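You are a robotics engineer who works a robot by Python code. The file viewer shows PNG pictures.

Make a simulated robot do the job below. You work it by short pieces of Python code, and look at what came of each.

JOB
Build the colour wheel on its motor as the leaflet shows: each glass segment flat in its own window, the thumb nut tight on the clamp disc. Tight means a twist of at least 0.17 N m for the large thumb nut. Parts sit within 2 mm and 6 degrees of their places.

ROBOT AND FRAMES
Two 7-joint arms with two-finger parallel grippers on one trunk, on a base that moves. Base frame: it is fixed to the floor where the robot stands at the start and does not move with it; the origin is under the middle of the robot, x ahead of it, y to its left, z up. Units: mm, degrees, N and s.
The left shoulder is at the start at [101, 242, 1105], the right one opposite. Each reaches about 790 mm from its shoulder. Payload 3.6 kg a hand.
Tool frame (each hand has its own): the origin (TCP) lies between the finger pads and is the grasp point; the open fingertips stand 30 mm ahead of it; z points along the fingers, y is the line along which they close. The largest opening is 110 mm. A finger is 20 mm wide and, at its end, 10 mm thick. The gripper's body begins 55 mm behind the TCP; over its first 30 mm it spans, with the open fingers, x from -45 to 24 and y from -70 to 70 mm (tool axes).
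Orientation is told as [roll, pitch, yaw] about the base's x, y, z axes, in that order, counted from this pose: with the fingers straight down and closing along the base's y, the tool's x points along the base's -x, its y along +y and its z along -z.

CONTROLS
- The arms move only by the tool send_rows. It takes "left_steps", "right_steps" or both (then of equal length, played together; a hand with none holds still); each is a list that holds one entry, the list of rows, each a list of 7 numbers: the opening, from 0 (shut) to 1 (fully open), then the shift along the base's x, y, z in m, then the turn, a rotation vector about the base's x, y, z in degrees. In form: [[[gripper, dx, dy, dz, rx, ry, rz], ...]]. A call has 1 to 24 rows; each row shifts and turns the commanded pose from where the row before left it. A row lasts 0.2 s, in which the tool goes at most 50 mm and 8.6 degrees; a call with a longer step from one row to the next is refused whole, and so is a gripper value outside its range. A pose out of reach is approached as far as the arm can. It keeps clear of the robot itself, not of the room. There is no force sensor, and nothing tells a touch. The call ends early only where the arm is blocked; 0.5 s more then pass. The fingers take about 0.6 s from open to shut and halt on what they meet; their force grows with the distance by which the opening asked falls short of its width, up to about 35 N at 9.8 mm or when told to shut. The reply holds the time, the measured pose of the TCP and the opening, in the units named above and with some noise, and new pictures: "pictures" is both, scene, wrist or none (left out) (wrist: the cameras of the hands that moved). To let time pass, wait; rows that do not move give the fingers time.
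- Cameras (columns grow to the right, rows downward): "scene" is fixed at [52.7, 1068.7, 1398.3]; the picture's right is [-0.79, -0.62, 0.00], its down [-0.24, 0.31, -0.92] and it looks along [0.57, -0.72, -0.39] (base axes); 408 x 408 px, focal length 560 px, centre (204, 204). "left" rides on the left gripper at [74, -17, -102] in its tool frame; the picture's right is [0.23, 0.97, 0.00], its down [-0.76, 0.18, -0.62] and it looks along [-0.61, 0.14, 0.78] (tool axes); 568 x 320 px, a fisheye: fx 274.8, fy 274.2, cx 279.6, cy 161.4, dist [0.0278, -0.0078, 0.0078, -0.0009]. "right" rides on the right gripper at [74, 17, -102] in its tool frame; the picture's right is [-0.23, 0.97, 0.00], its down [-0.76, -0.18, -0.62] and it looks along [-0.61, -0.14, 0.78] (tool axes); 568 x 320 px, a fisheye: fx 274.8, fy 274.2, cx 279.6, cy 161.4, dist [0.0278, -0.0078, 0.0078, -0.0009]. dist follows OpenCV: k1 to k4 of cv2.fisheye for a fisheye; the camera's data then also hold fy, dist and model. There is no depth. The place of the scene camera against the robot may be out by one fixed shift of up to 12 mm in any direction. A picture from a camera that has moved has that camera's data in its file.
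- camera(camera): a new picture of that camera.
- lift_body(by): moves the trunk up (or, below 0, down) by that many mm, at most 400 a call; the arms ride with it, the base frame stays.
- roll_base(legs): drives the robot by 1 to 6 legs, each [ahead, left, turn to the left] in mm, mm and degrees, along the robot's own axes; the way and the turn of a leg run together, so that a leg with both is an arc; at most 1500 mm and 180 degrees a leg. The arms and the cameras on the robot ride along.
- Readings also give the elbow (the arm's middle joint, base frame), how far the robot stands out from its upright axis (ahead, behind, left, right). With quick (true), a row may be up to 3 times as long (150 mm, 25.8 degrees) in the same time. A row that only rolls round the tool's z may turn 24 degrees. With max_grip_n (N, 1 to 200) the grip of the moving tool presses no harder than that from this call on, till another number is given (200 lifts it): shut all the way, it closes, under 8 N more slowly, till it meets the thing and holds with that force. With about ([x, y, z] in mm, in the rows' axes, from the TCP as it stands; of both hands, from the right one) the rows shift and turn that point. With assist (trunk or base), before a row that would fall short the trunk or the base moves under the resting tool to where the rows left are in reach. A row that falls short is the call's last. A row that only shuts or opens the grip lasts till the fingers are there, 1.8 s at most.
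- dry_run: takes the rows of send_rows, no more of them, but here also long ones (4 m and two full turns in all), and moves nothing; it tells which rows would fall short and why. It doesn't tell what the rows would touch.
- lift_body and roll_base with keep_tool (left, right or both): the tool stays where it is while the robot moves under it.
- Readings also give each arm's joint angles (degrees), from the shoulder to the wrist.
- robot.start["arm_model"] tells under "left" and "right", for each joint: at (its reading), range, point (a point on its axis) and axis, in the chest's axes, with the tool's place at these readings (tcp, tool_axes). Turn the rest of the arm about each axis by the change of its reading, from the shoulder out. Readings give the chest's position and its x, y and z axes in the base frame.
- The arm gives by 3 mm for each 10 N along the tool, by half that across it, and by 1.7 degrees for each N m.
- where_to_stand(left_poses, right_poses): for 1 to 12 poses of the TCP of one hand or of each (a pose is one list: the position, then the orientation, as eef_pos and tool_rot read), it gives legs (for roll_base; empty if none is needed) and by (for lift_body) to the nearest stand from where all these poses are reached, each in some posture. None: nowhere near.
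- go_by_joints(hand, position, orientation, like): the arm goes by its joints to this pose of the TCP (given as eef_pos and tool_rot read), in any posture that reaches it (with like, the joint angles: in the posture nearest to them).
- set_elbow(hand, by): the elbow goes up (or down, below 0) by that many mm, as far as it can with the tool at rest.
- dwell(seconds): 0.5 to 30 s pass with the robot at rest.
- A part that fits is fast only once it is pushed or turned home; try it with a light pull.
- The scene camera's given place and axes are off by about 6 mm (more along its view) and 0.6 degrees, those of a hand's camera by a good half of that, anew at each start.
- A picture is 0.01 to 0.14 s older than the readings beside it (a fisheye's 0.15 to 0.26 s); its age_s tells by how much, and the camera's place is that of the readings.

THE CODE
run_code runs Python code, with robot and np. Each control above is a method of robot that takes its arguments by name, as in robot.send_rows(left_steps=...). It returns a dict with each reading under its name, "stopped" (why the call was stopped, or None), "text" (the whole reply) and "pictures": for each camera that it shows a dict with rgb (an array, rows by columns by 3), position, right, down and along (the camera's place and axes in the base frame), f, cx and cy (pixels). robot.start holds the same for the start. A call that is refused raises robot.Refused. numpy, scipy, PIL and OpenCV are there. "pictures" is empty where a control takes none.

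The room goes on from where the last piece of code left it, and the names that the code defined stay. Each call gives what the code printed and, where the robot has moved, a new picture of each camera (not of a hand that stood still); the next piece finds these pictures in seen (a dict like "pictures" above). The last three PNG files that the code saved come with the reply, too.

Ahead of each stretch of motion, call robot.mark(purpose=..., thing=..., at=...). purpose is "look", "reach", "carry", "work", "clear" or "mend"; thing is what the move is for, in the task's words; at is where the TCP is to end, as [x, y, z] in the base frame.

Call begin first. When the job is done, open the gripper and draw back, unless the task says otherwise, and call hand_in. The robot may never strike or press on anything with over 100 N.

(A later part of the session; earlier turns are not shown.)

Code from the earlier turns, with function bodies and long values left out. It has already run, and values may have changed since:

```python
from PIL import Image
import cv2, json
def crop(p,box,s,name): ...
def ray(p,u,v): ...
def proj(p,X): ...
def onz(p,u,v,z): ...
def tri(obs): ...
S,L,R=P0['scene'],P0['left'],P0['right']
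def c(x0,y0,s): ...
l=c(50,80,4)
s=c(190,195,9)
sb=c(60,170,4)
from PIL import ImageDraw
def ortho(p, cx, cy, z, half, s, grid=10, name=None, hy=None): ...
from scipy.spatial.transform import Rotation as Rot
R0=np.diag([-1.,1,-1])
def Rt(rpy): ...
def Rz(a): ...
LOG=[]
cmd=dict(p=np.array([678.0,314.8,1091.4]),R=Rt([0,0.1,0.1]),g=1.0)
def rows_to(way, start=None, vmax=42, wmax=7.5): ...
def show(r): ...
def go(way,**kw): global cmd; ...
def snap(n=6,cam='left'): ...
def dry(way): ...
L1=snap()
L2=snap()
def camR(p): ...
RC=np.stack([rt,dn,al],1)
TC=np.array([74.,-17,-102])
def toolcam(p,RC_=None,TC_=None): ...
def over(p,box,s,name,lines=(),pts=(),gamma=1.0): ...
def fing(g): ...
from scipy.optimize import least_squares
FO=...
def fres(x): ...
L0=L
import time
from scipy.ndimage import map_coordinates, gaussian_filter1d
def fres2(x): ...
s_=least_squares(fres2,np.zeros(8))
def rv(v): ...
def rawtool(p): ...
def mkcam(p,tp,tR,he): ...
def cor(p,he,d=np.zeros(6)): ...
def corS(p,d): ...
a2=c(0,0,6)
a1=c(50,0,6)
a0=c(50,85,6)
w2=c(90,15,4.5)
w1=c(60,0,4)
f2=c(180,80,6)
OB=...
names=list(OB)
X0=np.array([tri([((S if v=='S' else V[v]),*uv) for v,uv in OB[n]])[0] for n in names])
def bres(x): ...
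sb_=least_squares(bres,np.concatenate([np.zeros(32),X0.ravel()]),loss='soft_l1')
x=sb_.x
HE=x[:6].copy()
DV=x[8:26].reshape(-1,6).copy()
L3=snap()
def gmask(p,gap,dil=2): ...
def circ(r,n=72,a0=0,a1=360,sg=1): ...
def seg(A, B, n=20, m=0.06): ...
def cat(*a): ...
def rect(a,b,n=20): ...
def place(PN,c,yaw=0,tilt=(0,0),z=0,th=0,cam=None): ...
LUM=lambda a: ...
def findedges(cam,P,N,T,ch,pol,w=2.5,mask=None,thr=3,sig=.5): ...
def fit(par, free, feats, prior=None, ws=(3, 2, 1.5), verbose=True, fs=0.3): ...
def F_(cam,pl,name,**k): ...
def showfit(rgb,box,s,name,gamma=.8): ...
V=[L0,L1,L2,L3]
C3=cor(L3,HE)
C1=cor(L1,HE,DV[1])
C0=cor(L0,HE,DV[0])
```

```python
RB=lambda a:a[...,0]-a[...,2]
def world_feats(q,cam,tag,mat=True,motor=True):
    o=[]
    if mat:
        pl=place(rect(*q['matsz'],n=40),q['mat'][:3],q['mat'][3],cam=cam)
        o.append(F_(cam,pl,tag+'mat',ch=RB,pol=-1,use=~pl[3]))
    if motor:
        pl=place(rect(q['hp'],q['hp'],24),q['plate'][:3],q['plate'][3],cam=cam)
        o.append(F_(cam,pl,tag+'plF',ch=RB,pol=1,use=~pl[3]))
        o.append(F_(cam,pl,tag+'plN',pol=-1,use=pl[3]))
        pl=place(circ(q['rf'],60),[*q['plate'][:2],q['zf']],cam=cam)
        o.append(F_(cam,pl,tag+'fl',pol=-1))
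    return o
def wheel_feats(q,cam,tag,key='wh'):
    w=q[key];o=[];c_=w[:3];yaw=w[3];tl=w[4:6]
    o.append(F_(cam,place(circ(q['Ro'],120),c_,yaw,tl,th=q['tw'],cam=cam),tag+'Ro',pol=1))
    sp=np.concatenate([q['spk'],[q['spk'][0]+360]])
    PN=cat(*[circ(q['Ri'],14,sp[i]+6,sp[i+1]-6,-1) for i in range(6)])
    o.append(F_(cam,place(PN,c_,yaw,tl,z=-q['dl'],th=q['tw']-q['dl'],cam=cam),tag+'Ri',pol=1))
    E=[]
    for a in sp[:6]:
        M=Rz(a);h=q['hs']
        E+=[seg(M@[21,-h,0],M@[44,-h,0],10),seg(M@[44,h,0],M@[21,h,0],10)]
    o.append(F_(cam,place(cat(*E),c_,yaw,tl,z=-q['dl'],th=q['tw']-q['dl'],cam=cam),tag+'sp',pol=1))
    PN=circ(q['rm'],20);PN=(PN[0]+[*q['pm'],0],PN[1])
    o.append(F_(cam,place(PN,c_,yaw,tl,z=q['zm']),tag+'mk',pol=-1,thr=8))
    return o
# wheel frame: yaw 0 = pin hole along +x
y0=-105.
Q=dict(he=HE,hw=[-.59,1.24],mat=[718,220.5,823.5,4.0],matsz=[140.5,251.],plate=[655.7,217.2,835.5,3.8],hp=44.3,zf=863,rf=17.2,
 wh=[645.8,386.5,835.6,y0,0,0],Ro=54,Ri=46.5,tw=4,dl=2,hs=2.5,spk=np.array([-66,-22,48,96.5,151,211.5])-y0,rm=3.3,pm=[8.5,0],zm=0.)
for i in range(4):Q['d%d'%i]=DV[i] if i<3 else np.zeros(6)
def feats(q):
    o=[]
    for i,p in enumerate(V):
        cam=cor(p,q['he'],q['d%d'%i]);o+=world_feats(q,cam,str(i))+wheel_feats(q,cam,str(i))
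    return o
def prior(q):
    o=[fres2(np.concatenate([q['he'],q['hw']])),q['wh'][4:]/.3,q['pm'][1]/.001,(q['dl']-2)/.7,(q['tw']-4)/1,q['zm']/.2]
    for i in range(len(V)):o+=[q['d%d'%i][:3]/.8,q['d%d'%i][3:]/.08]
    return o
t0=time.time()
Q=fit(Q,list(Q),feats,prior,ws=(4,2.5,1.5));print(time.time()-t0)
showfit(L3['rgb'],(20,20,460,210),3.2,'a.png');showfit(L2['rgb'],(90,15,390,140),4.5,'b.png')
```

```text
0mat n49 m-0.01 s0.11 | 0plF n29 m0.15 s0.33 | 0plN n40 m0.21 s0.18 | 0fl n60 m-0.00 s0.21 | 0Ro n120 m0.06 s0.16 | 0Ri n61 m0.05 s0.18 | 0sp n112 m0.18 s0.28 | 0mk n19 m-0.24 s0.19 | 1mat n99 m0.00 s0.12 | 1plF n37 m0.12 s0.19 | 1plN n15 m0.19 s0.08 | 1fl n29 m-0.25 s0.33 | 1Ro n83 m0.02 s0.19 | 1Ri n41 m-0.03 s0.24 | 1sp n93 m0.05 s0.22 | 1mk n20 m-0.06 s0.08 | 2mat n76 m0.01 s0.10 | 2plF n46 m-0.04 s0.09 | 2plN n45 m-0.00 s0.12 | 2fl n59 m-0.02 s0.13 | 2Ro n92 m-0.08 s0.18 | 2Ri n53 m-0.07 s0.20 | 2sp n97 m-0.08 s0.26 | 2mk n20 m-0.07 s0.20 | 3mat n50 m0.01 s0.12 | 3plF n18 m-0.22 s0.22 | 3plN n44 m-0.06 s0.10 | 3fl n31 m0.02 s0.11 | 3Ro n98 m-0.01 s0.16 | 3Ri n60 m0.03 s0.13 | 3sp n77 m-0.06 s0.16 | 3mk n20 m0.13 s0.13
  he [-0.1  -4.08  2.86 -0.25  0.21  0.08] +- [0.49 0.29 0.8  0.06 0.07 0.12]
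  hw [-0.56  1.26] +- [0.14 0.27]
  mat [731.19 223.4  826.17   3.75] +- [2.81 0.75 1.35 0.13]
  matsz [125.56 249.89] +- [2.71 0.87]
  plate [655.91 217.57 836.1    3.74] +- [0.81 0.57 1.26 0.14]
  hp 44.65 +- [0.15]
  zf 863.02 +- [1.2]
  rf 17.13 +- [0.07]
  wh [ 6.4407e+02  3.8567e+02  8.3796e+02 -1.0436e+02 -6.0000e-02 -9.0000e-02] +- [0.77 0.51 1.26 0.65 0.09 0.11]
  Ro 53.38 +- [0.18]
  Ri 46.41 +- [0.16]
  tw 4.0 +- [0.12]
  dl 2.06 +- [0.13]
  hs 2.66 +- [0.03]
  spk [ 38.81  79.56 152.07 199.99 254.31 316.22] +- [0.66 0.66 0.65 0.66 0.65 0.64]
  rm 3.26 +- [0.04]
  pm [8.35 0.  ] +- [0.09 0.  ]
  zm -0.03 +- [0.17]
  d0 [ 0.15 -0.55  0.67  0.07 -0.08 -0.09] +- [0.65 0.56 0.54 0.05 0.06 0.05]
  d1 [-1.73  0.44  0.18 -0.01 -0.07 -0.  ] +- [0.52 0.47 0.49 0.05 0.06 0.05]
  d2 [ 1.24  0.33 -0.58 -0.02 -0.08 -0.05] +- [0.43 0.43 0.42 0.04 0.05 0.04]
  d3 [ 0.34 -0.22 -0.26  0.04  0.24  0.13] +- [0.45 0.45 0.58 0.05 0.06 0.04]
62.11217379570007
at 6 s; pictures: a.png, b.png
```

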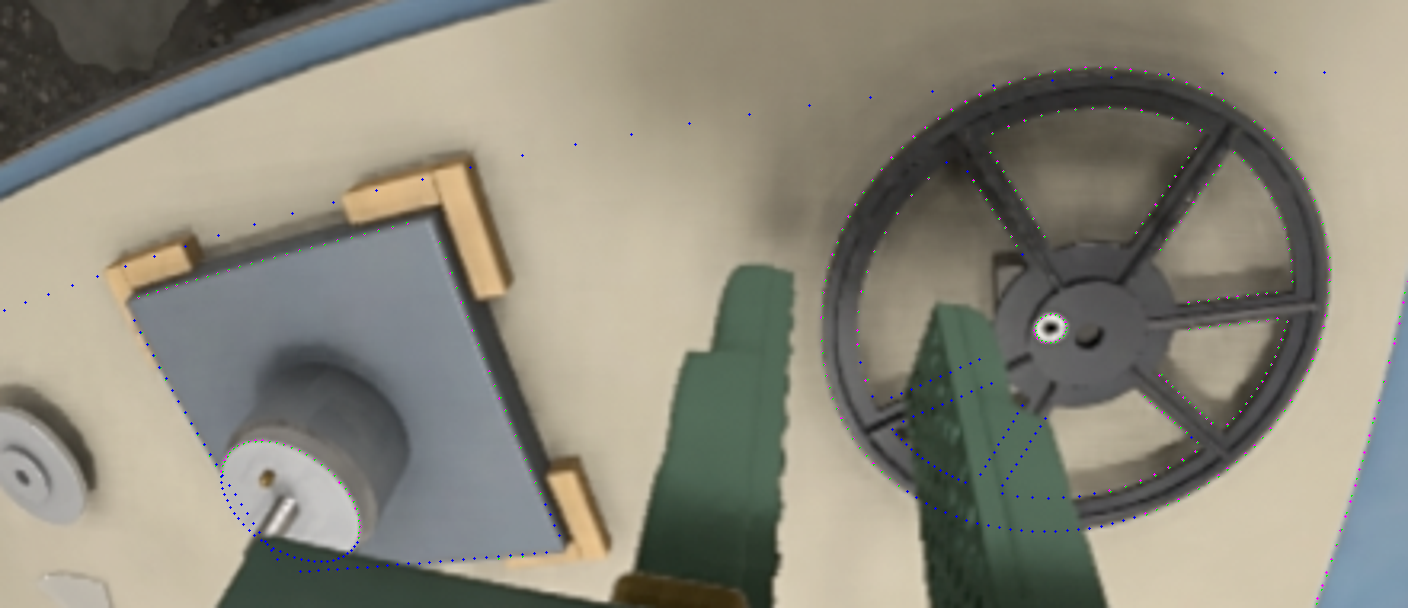

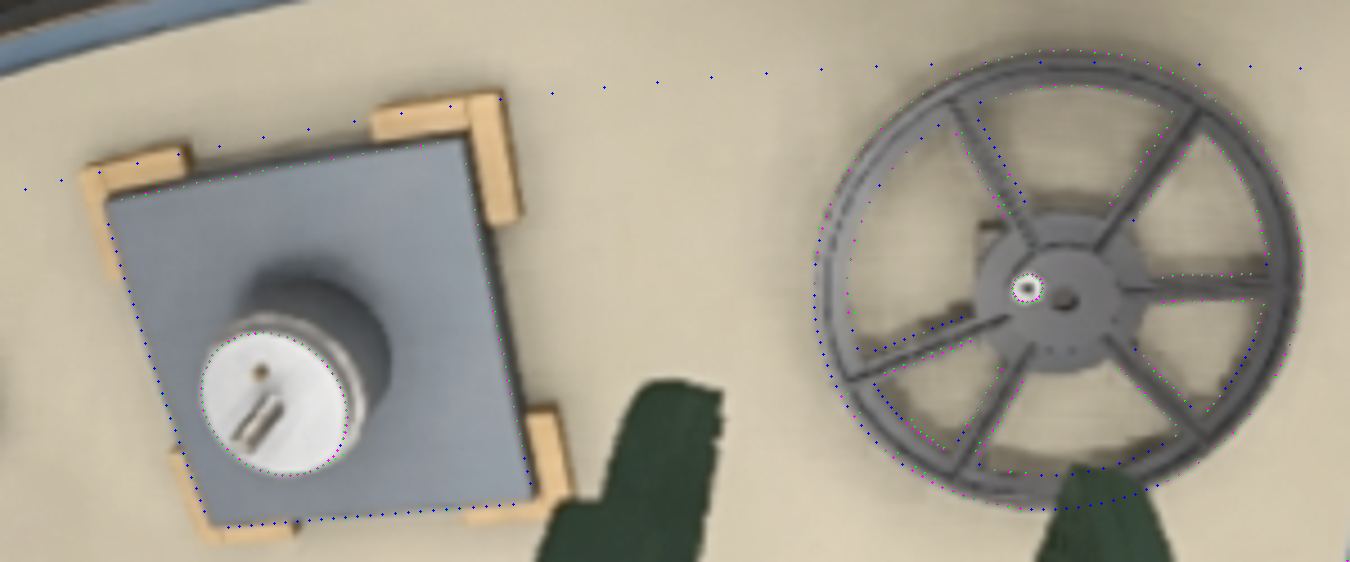

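```python
HE=Q['he'].copy()
r=go([([629.6,337.3,861],-17,None,3)])
L4=snap();L4['mask']=gmask(L4,22);print(rawtool(L4)[0])
robot.mark(purpose="reach",thing="wheel",at=[629.6,338,860])
r=go([(cmd['p'],-17,0.)],max_grip_n=30)
L5=snap();print(rawtool(L5)[0])
crop(L4,(220,20,500,230),4.5,'a.png');crop(L5,(220,20,500,230),4.5,'b.png')
```

```text
t 7.0 pos [629.9, 338.2, 858.2] rot [-0.1, 0.0, -17.1] gap 22.3 q [92.4, 78.4, -90.2, 128.7, 112.3, -99.7, 64.5] stopped None
cmd [629.6 337.3 861. ]
[629.66531052 336.94578547 858.76181772]
t 7.8 pos [629.6, 338.5, 858.5] rot [-0.1, 0.0, -17.1] gap 6.6 q [92.4, 78.4, -90.2, 128.7, 112.5, -99.8, 64.4] stopped None
cmd [629.6 337.3 861. ]
[629.42828491 337.08845536 859.06354013]
at 8 s; pictures: scene, left, a.png, b.png
```

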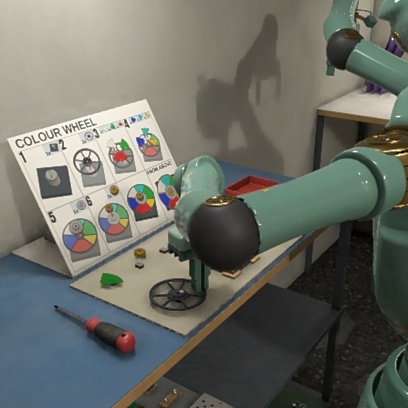

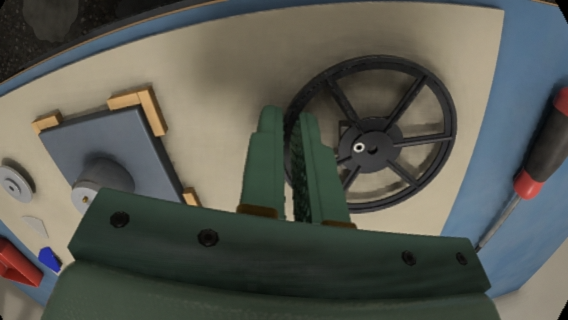

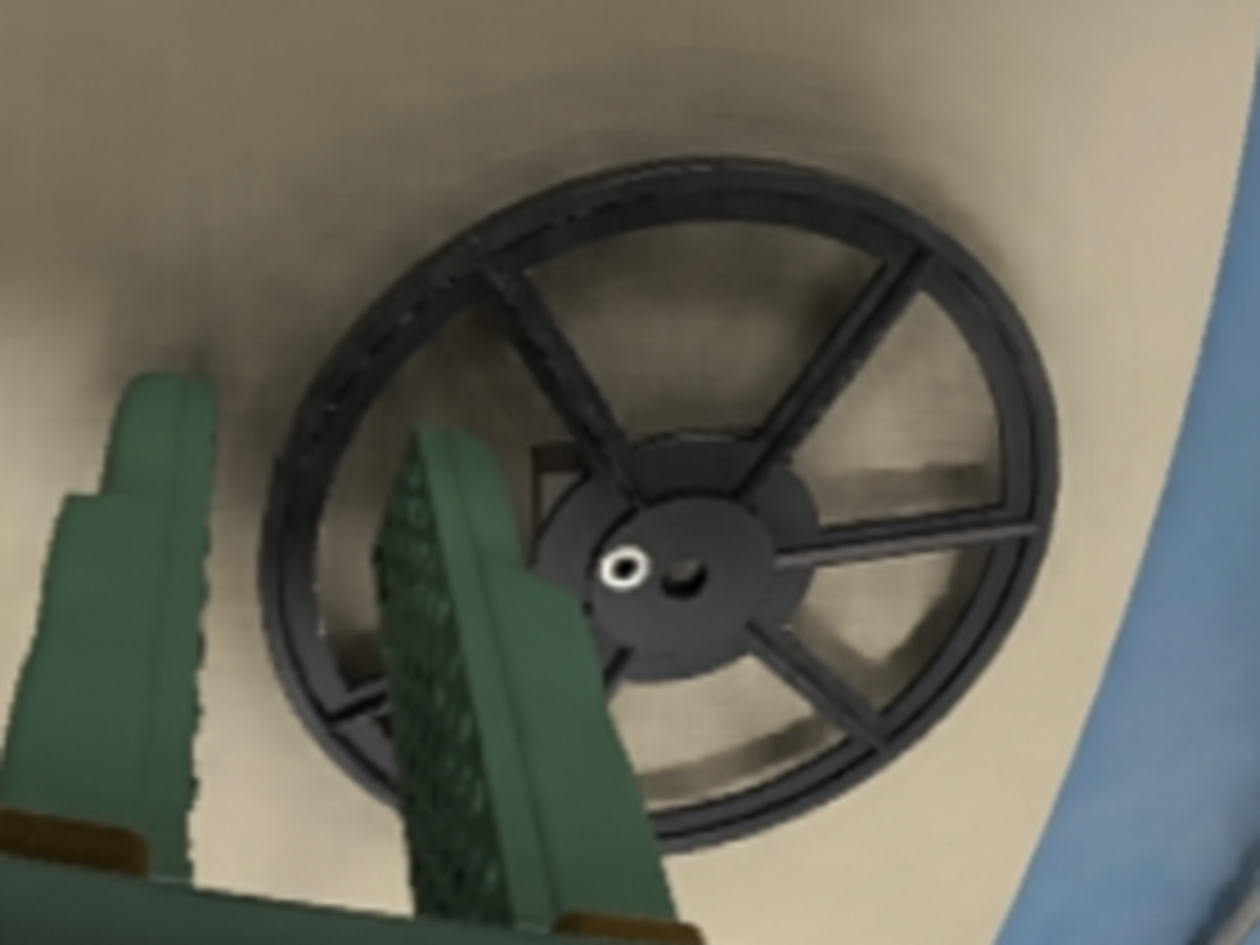

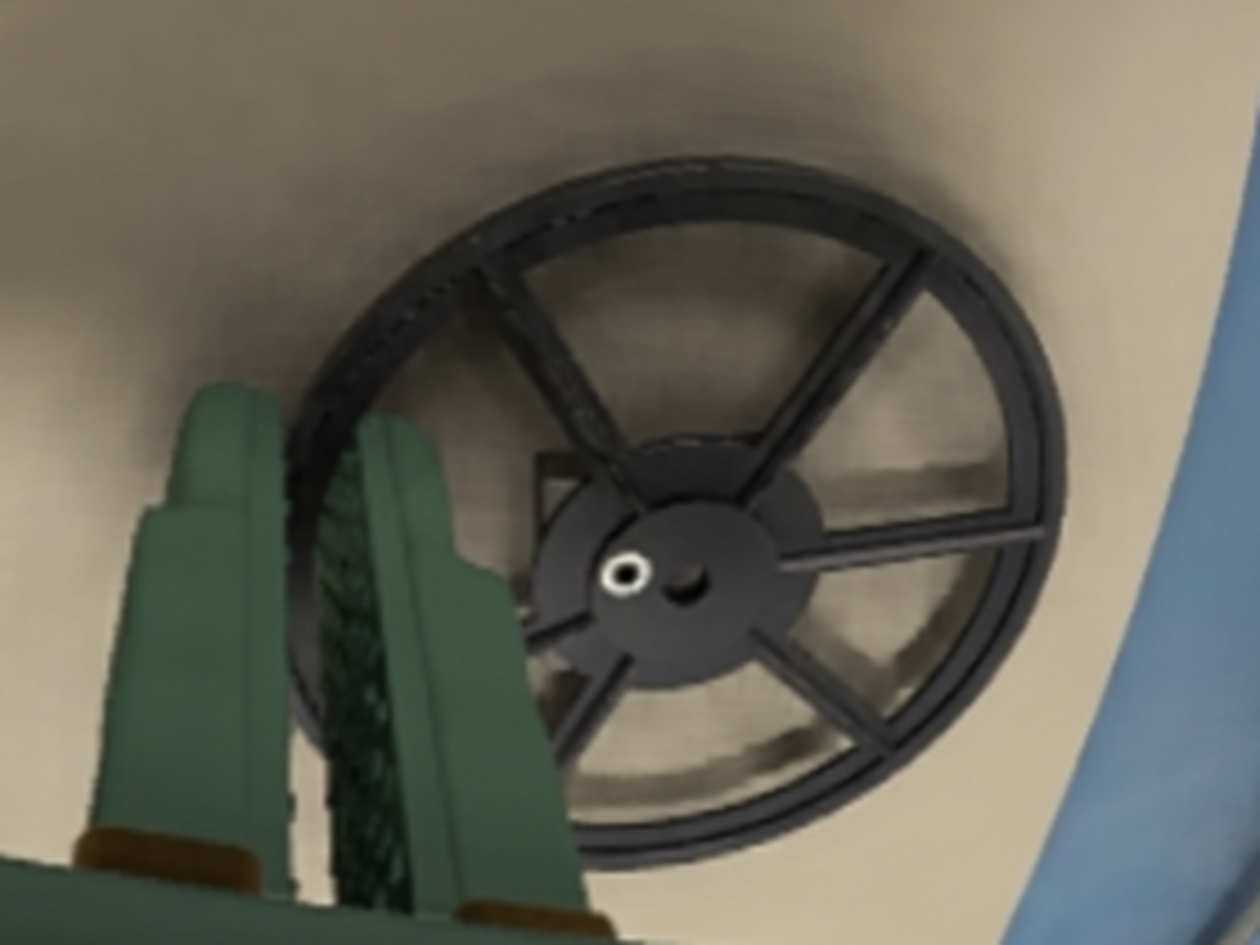

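```python
L5['mask']=gmask(L5,6.6)
def eul(Rr): return Rot.from_matrix(Rr@R0).as_euler('xyz',degrees=True)
def loc(p,Q,extra=None,free=(),pri=None,ws=(4,2.5,1.5),mat=True,motor=True,d0=None,verbose=True):
    q=dict(Q);q['d']=np.zeros(6) if d0 is None else d0
    def ff(q):
        cam=cor(p,q['he'],q['d']);return world_feats(q,cam,'',mat,motor)+(extra(q,cam) if extra else [])
    q=fit(q,['d',*free],ff,lambda q:[q['d'][:3]/1.0,q['d'][3:]/.12]+(pri(q) if pri else []),ws=ws,verbose=verbose)
    cam=cor(p,q['he'],q['d']);print('tool',cam['tp'].round(2),eul(cam['tR']).round(2),'cmd',p['cmd']['p'].round(2))
    return q,cam
np.set_printoptions(suppress=True,linewidth=160)
q4,C4=loc(L4,Q,lambda q,c:wheel_feats(q,c,''))
q5,C5=loc(L5,Q,lambda q,c:wheel_feats(q,c,''),['wh'],d0=q4['d'])
```

```text
mat n39 m0.31 s0.21 | plF n14 m-0.33 s0.08 | plN n42 m0.02 s0.09 | fl n12 m0.21 s0.17 | Ro n97 m0.04 s0.12 | Ri n59 m0.13 s0.17 | sp n77 m0.02 s0.14 | mk n14 m0.23 s0.23
  d [ 0.38  0.95  1.72  0.05 -0.34  0.  ] +- [0.03 0.03 0.04 0.02 0.04 0.02]
tool [630.05 337.9  860.48] [ -0.04  -0.33 -16.96] cmd [629.6 337.3 861. ]
mat n39 m0.06 s0.10 | plF n14 m-0.50 s0.16 | plN n42 m-0.08 s0.11 | fl n11 m0.54 s0.20 | Ro n77 m0.07 s0.13 | Ri n53 m0.13 s0.15 | sp n78 m-0.01 s0.11 | mk n20 m0.37 s0.14
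  d [ 0.68  1.03  0.01  0.04 -0.31 -0.11] +- [0.13 0.07 0.06 0.03 0.06 0.06]
  wh [ 643.79  385.71  838.26 -103.83    0.53   -0.62] +- [0.19 0.08 0.13 0.07 0.11 0.1 ]
tool [630.1  338.12 859.07] [ -0.11  -0.24 -17.08] cmd [629.6 337.3 861. ]
at 8 s; pictures: none, as the robot has not moved
```

```python
def hold(n=2): return [(cmd['p'],cmd['R'],None,n)]
def gos(way,**k):
    w=way[-1];return go(list(way)+[(w[0],w[1],None,1)],**k)
def snap(n=6,cam='left',gap=None):
    time.sleep(.4)
    ps=[robot.camera(camera=cam)['pictures'][cam] for i in range(n)]
    A=np.array([q['rgb'] for q in ps],float)
    p=dict(ps[-1]);p['rgb']=A.mean(0).round().astype(np.uint8);p['cmd']=dict(cmd)
    g=lambda a:cv2.GaussianBlur(a,(0,0),1.2)
    print('drift',[round(float(np.percentile(np.abs(g(a)-g(A[-1])),99.5)),1) for a in A[:-1]],'age',p['age_s'])
    if cam=='left':
        LOG.append(p)
        if gap is not None:p['mask']=gmask(p,gap);p['gap']=gap
    return p
robot.mark(purpose="carry",thing="wheel",at=[606.4,216.4,888])
r=gos([([629.6,337.3,885],-17,None,2),([622,315,925],-32,None),([612,265,942],-62,None),([606.0,215.6,942],-89.5,None)])
L6=snap(gap=6.6);print(rawtool(L6)[0])
crop(L6,(200,10,500,240),4.2,'a.png')
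```

```text
t 10.6 pos [607.2, 215.5, 942.4] rot [-0.1, 0.1, -89.4] gap 6.7 q [101.9, 58.2, -82.4, 137.5, 133.6, -116.7, 29.0] stopped None
cmd [606.  215.6 942. ]
drift [34.2, 18.0, 1.1, 22.9, 11.1] age 0.194
[605.98222646 215.83248493 941.86892603]
at 11 s; pictures: scene, left, a.png
```

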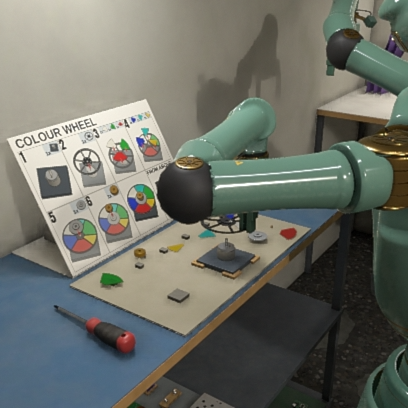

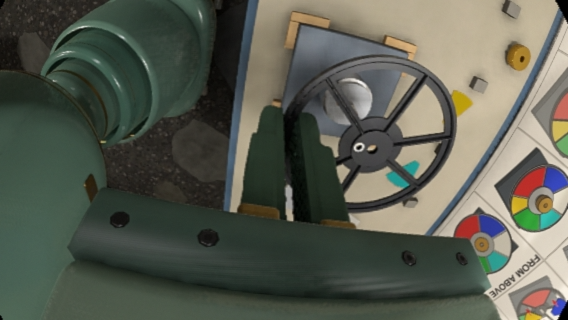

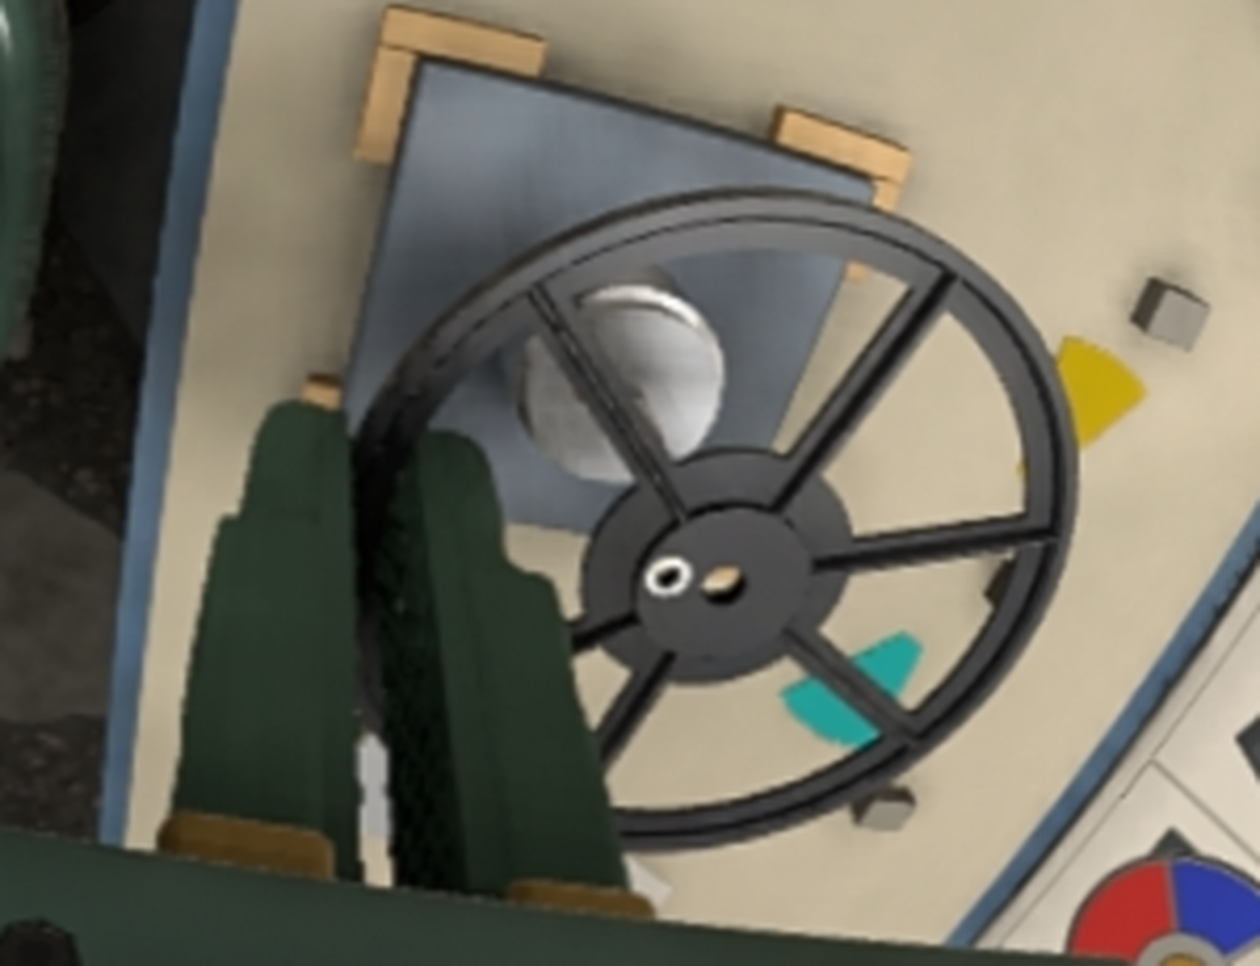

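```python
ps=[robot.camera(camera='left')['pictures']['left'] for i in range(8)]
A=np.array([q['rgb'] for q in ps],float);g=lambda a:cv2.GaussianBlur(a,(0,0),1.2)
for q,a in zip(ps,A):
    sh=cv2.phaseCorrelate(LUM(a)[0:120,440:560],LUM(A[-1])[0:120,440:560])[0]
    print(q['age_s'],q['position'],round(a.mean(),1),round(float(np.percentile(np.abs(g(a)-g(A[-1])),99.5)),1),np.round(sh,2))
print(cv2.phaseCorrelate(LUM(L6['rgb'].astype(float))[0:120,440:560],LUM(A[-1])[0:120,440:560]),L6['rgb'].mean())
crop(A.mean(0).astype(np.uint8),(200,10,500,240),4.2,'a.png')
```

```text
0.194 [ 588.5  289.4 1044.1] 83.5 9.2 [ 0.01 -0.01]
0.194 [ 588.5  289.4 1044.1] 89.7 5.2 [0.02 0.01]
0.194 [ 588.5  289.4 1044.1] 94.4 15.7 [0.02 0.01]
0.194 [ 588.5  289.4 1044.1] 84.3 7.5 [ 0.02 -0.  ]
0.194 [ 588.5  289.4 1044.1] 97.5 22.6 [ 0.02 -0.  ]
0.194 [ 588.5  289.4 1044.1] 97.5 22.7 [0.01 0.01]
0.194 [ 588.5  289.4 1044.1] 93.2 13.0 [0.01 0.01]
0.194 [ 588.5  289.4 1044.1] 87.5 0.0 [0. 0.]
((0.020297584706590044, -0.006736446035020549), 1.0002009960921616) 91.53209543720658
at 11 s; pictures: a.png
```

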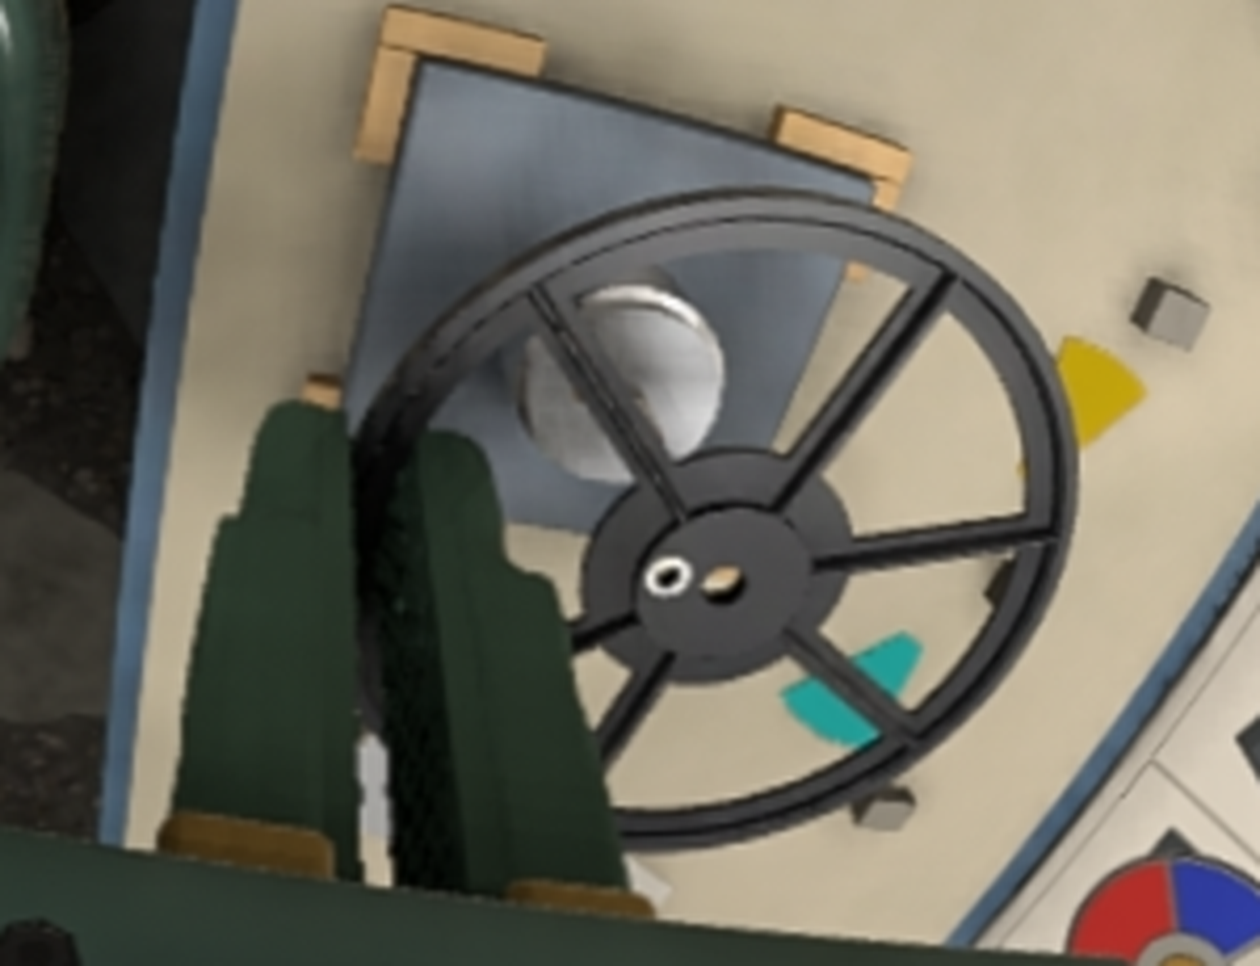

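```python
def snap(n=6,cam='left',gap=None):
    ps=[robot.camera(camera=cam)['pictures'][cam] for i in range(n)]
    p=dict(ps[-1]);p['rgb']=np.mean([q['rgb'] for q in ps],0).round().astype(np.uint8);p['cmd']=dict(cmd)
    if cam=='left':
        LOG.append(p)
        if gap is not None:p['mask']=gmask(p,gap);p['gap']=gap
    return p
def gos(way,n=2,**k):
    w=way[-1];return go(list(way)+[(w[0],w[1],None,n)],**k)
def wheelmask(cam,q,w,dil=3):
    m=np.zeros((320,568),np.uint8);sp=np.concatenate([q['spk'],[q['spk'][0]+360]])
    for z in(0,-q['tw']):
        mm=np.zeros_like(m)
        pp=lambda PN:proj(cam,place(PN,w[:3],w[3],w[4:6],z=z)[0]).round().astype(np.int32)
        cv2.fillPoly(mm,[pp(circ(q['Ro']))],1);cv2.fillPoly(mm,[pp(circ(q['Ri']))],0);cv2.fillPoly(mm,[pp(circ(19))],1)
        for a in sp[:6]:
            B=np.array([[0,-3,0],[50,-3,0],[50,3,0],[0,3,0.]])@Rz(a).T;cv2.fillPoly(mm,[pp((B,B))],1)
        m|=mm
    return cv2.dilate(m,np.ones((2*dil+1,2*dil+1),np.uint8))>0
def inhand(w,cam):
    M=rv([w[4],w[5],0])@Rz(w[3]);return cam['tR'].T@(w[:3]-cam['tp']),cam['tR'].T@M
def fromhand(h,tp,tR):
    M=tR@h[1];z=M[:,2];ax=np.cross([0,0,1],z);t=ax/max(np.linalg.norm(ax),1e-9)*np.degrees(np.arccos(np.clip(z[2],-1,1)))
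    Y=rv(t).T@M;return np.array([*(tp+tR@h[0]),np.degrees(np.arctan2(Y[1,0],Y[0,0])),t[0],t[1]])
h5=inhand(q5['wh'],C5);c6=cor(L6,HE);w6=fromhand(h5,c6['tp'],c6['tR']);print(h5[0],w6)
Q['mat']=Q['mat']+[-14.44*np.cos(np.radians(3.75)),-14.44*np.sin(np.radians(3.75)),0,0];Q['matsz']=np.array([140.,249.9])
def wf(q,cam,w,tag='',**k):
    c2=dict(cam);c2['mask']=cam['mask']|wheelmask(cam,q,w);return world_feats(q,c2,tag,**k)
q=dict(Q);q['wh']=w6
q=fit(q,['wh'],lambda q:wheel_feats(q,c6,''),ws=(5,3,1.5))
L6['mask2']=L6['mask']|wheelmask(c6,q,q['wh']);h6=inhand(q['wh'],c6)
p=dict(L6);p['mask']=L6['mask2']
q6,C6=loc(p,Q,ws=(6,4,2,1.5))
showfit(L6['rgb'],(200,0,568,250),3.6,'a.png')
print(fromhand(h6,C6['tp'],C6['tR']).round(2),h6[0])
```

```text
[ 0.97732094 49.55201232 20.71695745] [ 655.46589652  217.36853199  921.02291047 -176.17097359   -0.04734674   -0.64565388]
Ro n74 m0.06 s0.11 | Ri n41 m0.17 s0.24 | sp n79 m0.13 s0.20 | mk n20 m0.31 s0.22
  wh [ 655.53  217.38  920.75 -176.15    0.04   -0.31] +- [0.06 0.04 0.12 0.05 0.09 0.11]
mat n42 m0.05 s0.19 | plF n9 m-0.13 s0.16 | plN n42 m-0.02 s0.23 | fl n31 m-0.02 s0.27
  d [ 0.92  1.75  0.74 -0.38  0.04  0.76] +- [0.08 0.17 0.2  0.07 0.04 0.07]
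tool [606.9  217.58 942.61] [ -0.2   -0.23 -88.65] cmd [606.  215.6 942. ]
[ 656.41  219.65  921.44 -175.39   -0.33   -0.27] [ 0.98859741 49.6143429  20.99184288]
at 11 s; pictures: a.png
```

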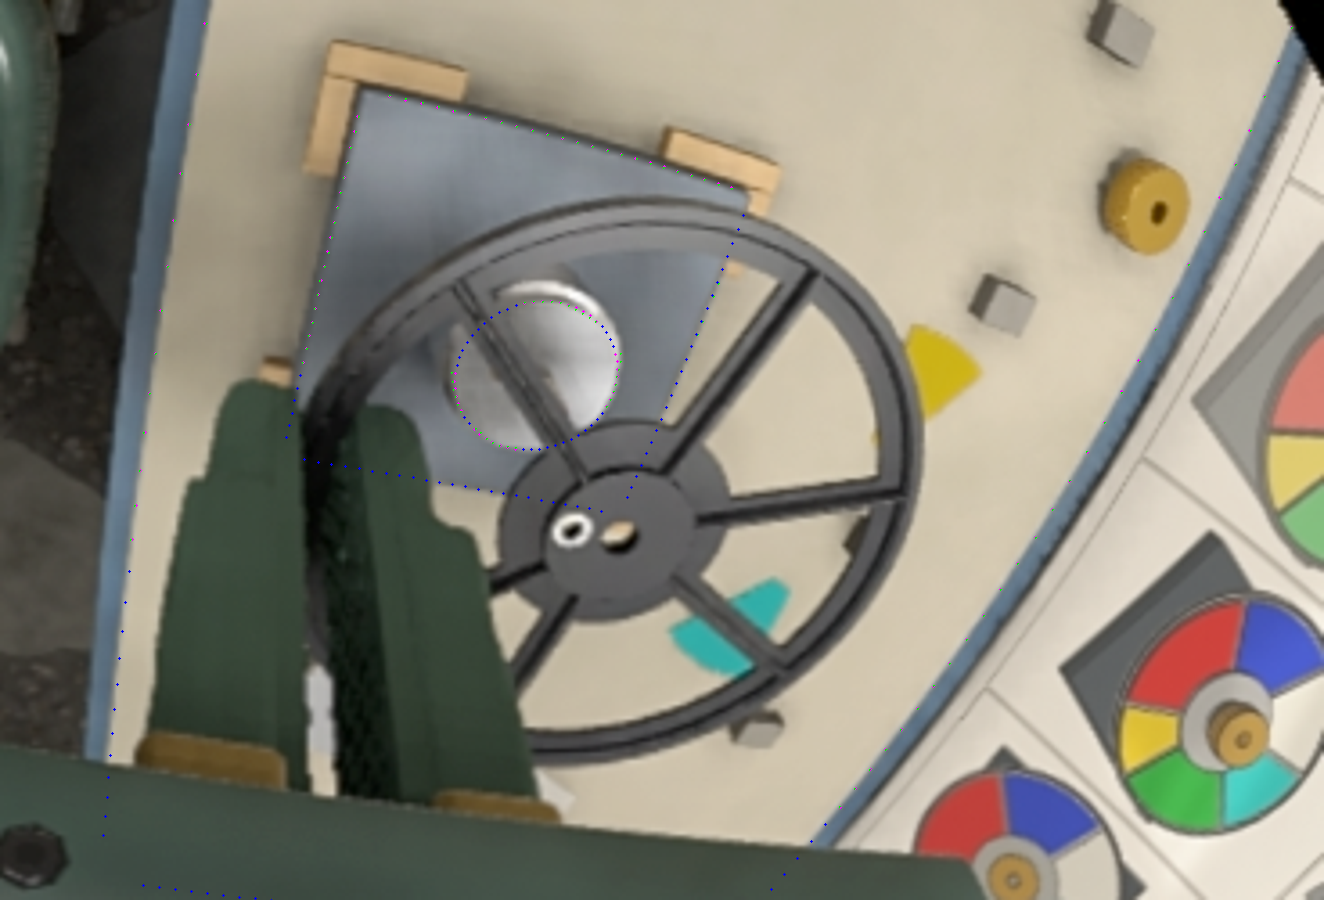

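```python
r=gos([([606.2,215.7,909.5],-89.5,None,2)],n=4)
L7=snap(gap=6.6);print(rawtool(L7)[0])
c7=cor(L7,HE);q=dict(Q);q['wh']=fromhand(h6,c7['tp'],c7['tR'])
q=fit(q,['wh'],lambda q:wheel_feats(q,c7,''),ws=(3,1.5))
L7['mask2']=L7['mask']|wheelmask(c7,q,q['wh']);h7=inhand(q['wh'],c7)
p=dict(L7);p['mask']=L7['mask2']
q7,C7=loc(p,Q,ws=(6,4,2,1.5))
showfit(L7['rgb'],(200,0,568,250),3.6,'a.png')
print(fromhand(h7,C7['tp'],C7['tR']).round(2),h7[0])
crop(L7,(300,70,430,190),9,'b.png')
```

```text
t 11.9 pos [606.1, 216.1, 908.3] rot [-0.2, 0.0, -89.7] gap 6.7 q [95.6, 58.3, -83.4, 137.8, 125.3, -113.9, 26.9] stopped None
cmd [606.2 215.7 909.5]
[605.26788258 214.97735115 909.06622754]
Ro n76 m0.06 s0.11 | Ri n42 m0.28 s0.25 | sp n57 m0.09 s0.14 | mk n20 m0.30 s0.28
  wh [ 654.75  216.24  887.9  -176.43   -0.03   -0.14] +- [0.08 0.04 0.14 0.07 0.09 0.11]
mat n32 m0.02 s0.18 | plF n1 m-0.36 s0.00 | plN n34 m-0.10 s0.28 | fl n13 m0.04 s0.27
  d [ 1.66 -0.9   0.1  -0.24  0.11  0.22] +- [0.08 0.14 0.25 0.07 0.06 0.08]
tool [606.93 214.08 909.17] [ -0.31  -0.18 -89.52] cmd [606.2 215.7 909.5]
[ 656.37  215.44  887.9  -176.21   -0.27   -0.04] [ 1.01842535 49.5631333  20.9972192 ]
at 12 s; pictures: scene, left, a.png, b.png
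```

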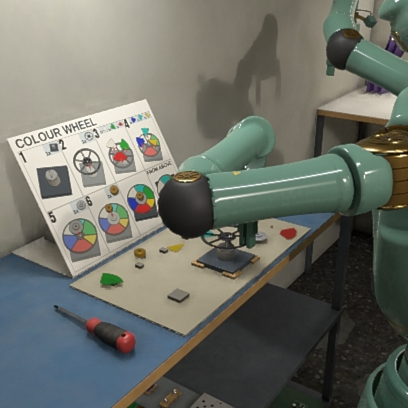

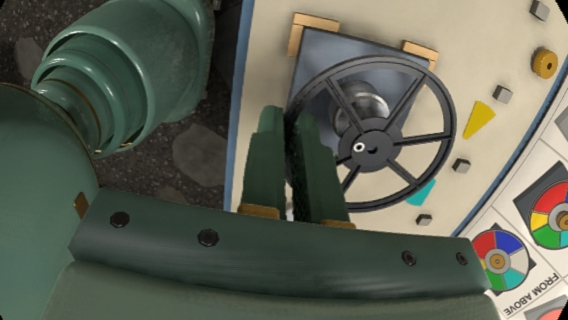

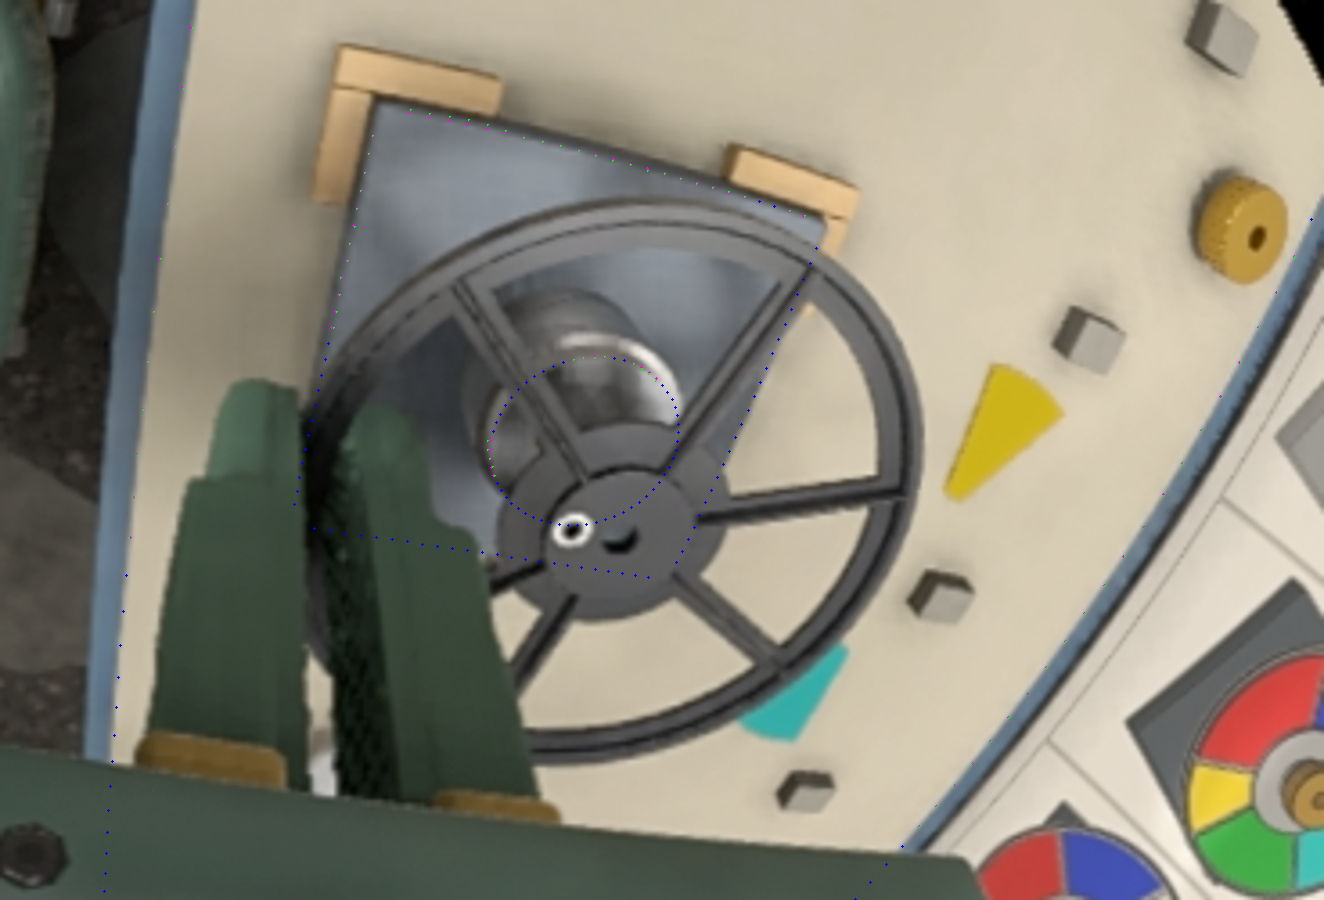

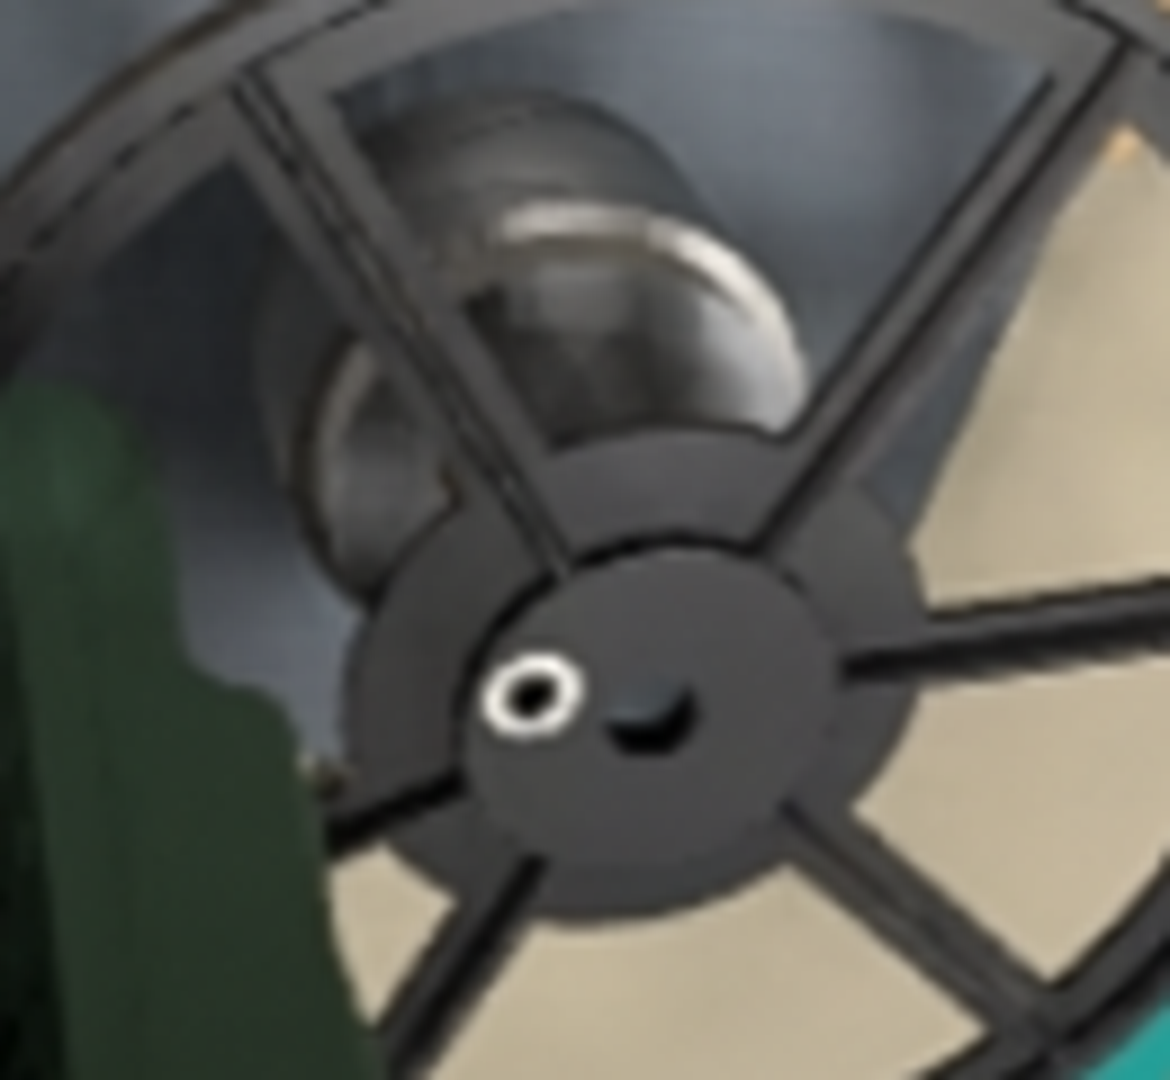

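```python
C1=cor(L1,HE,Q['d1']);C2=cor(L2,HE,Q['d2'])
ortho(C1,755,225,827.5,100,2.7,grid=20,name='a.png',hy=250)
ortho(C2,670,150,827.5,90,4,grid=20,name='b.png',hy=170)
ortho(C2,656,217.5,832,65,8,grid=10,name='c.png')
print(np.diff(np.concatenate([Q['spk'],[Q['spk'][0]+360]])))
```

```text
[40.75316583 72.5104849  47.91457765 54.32251528 61.90536453 82.59389182]
at 12 s; pictures: a.png, b.png, c.png
```

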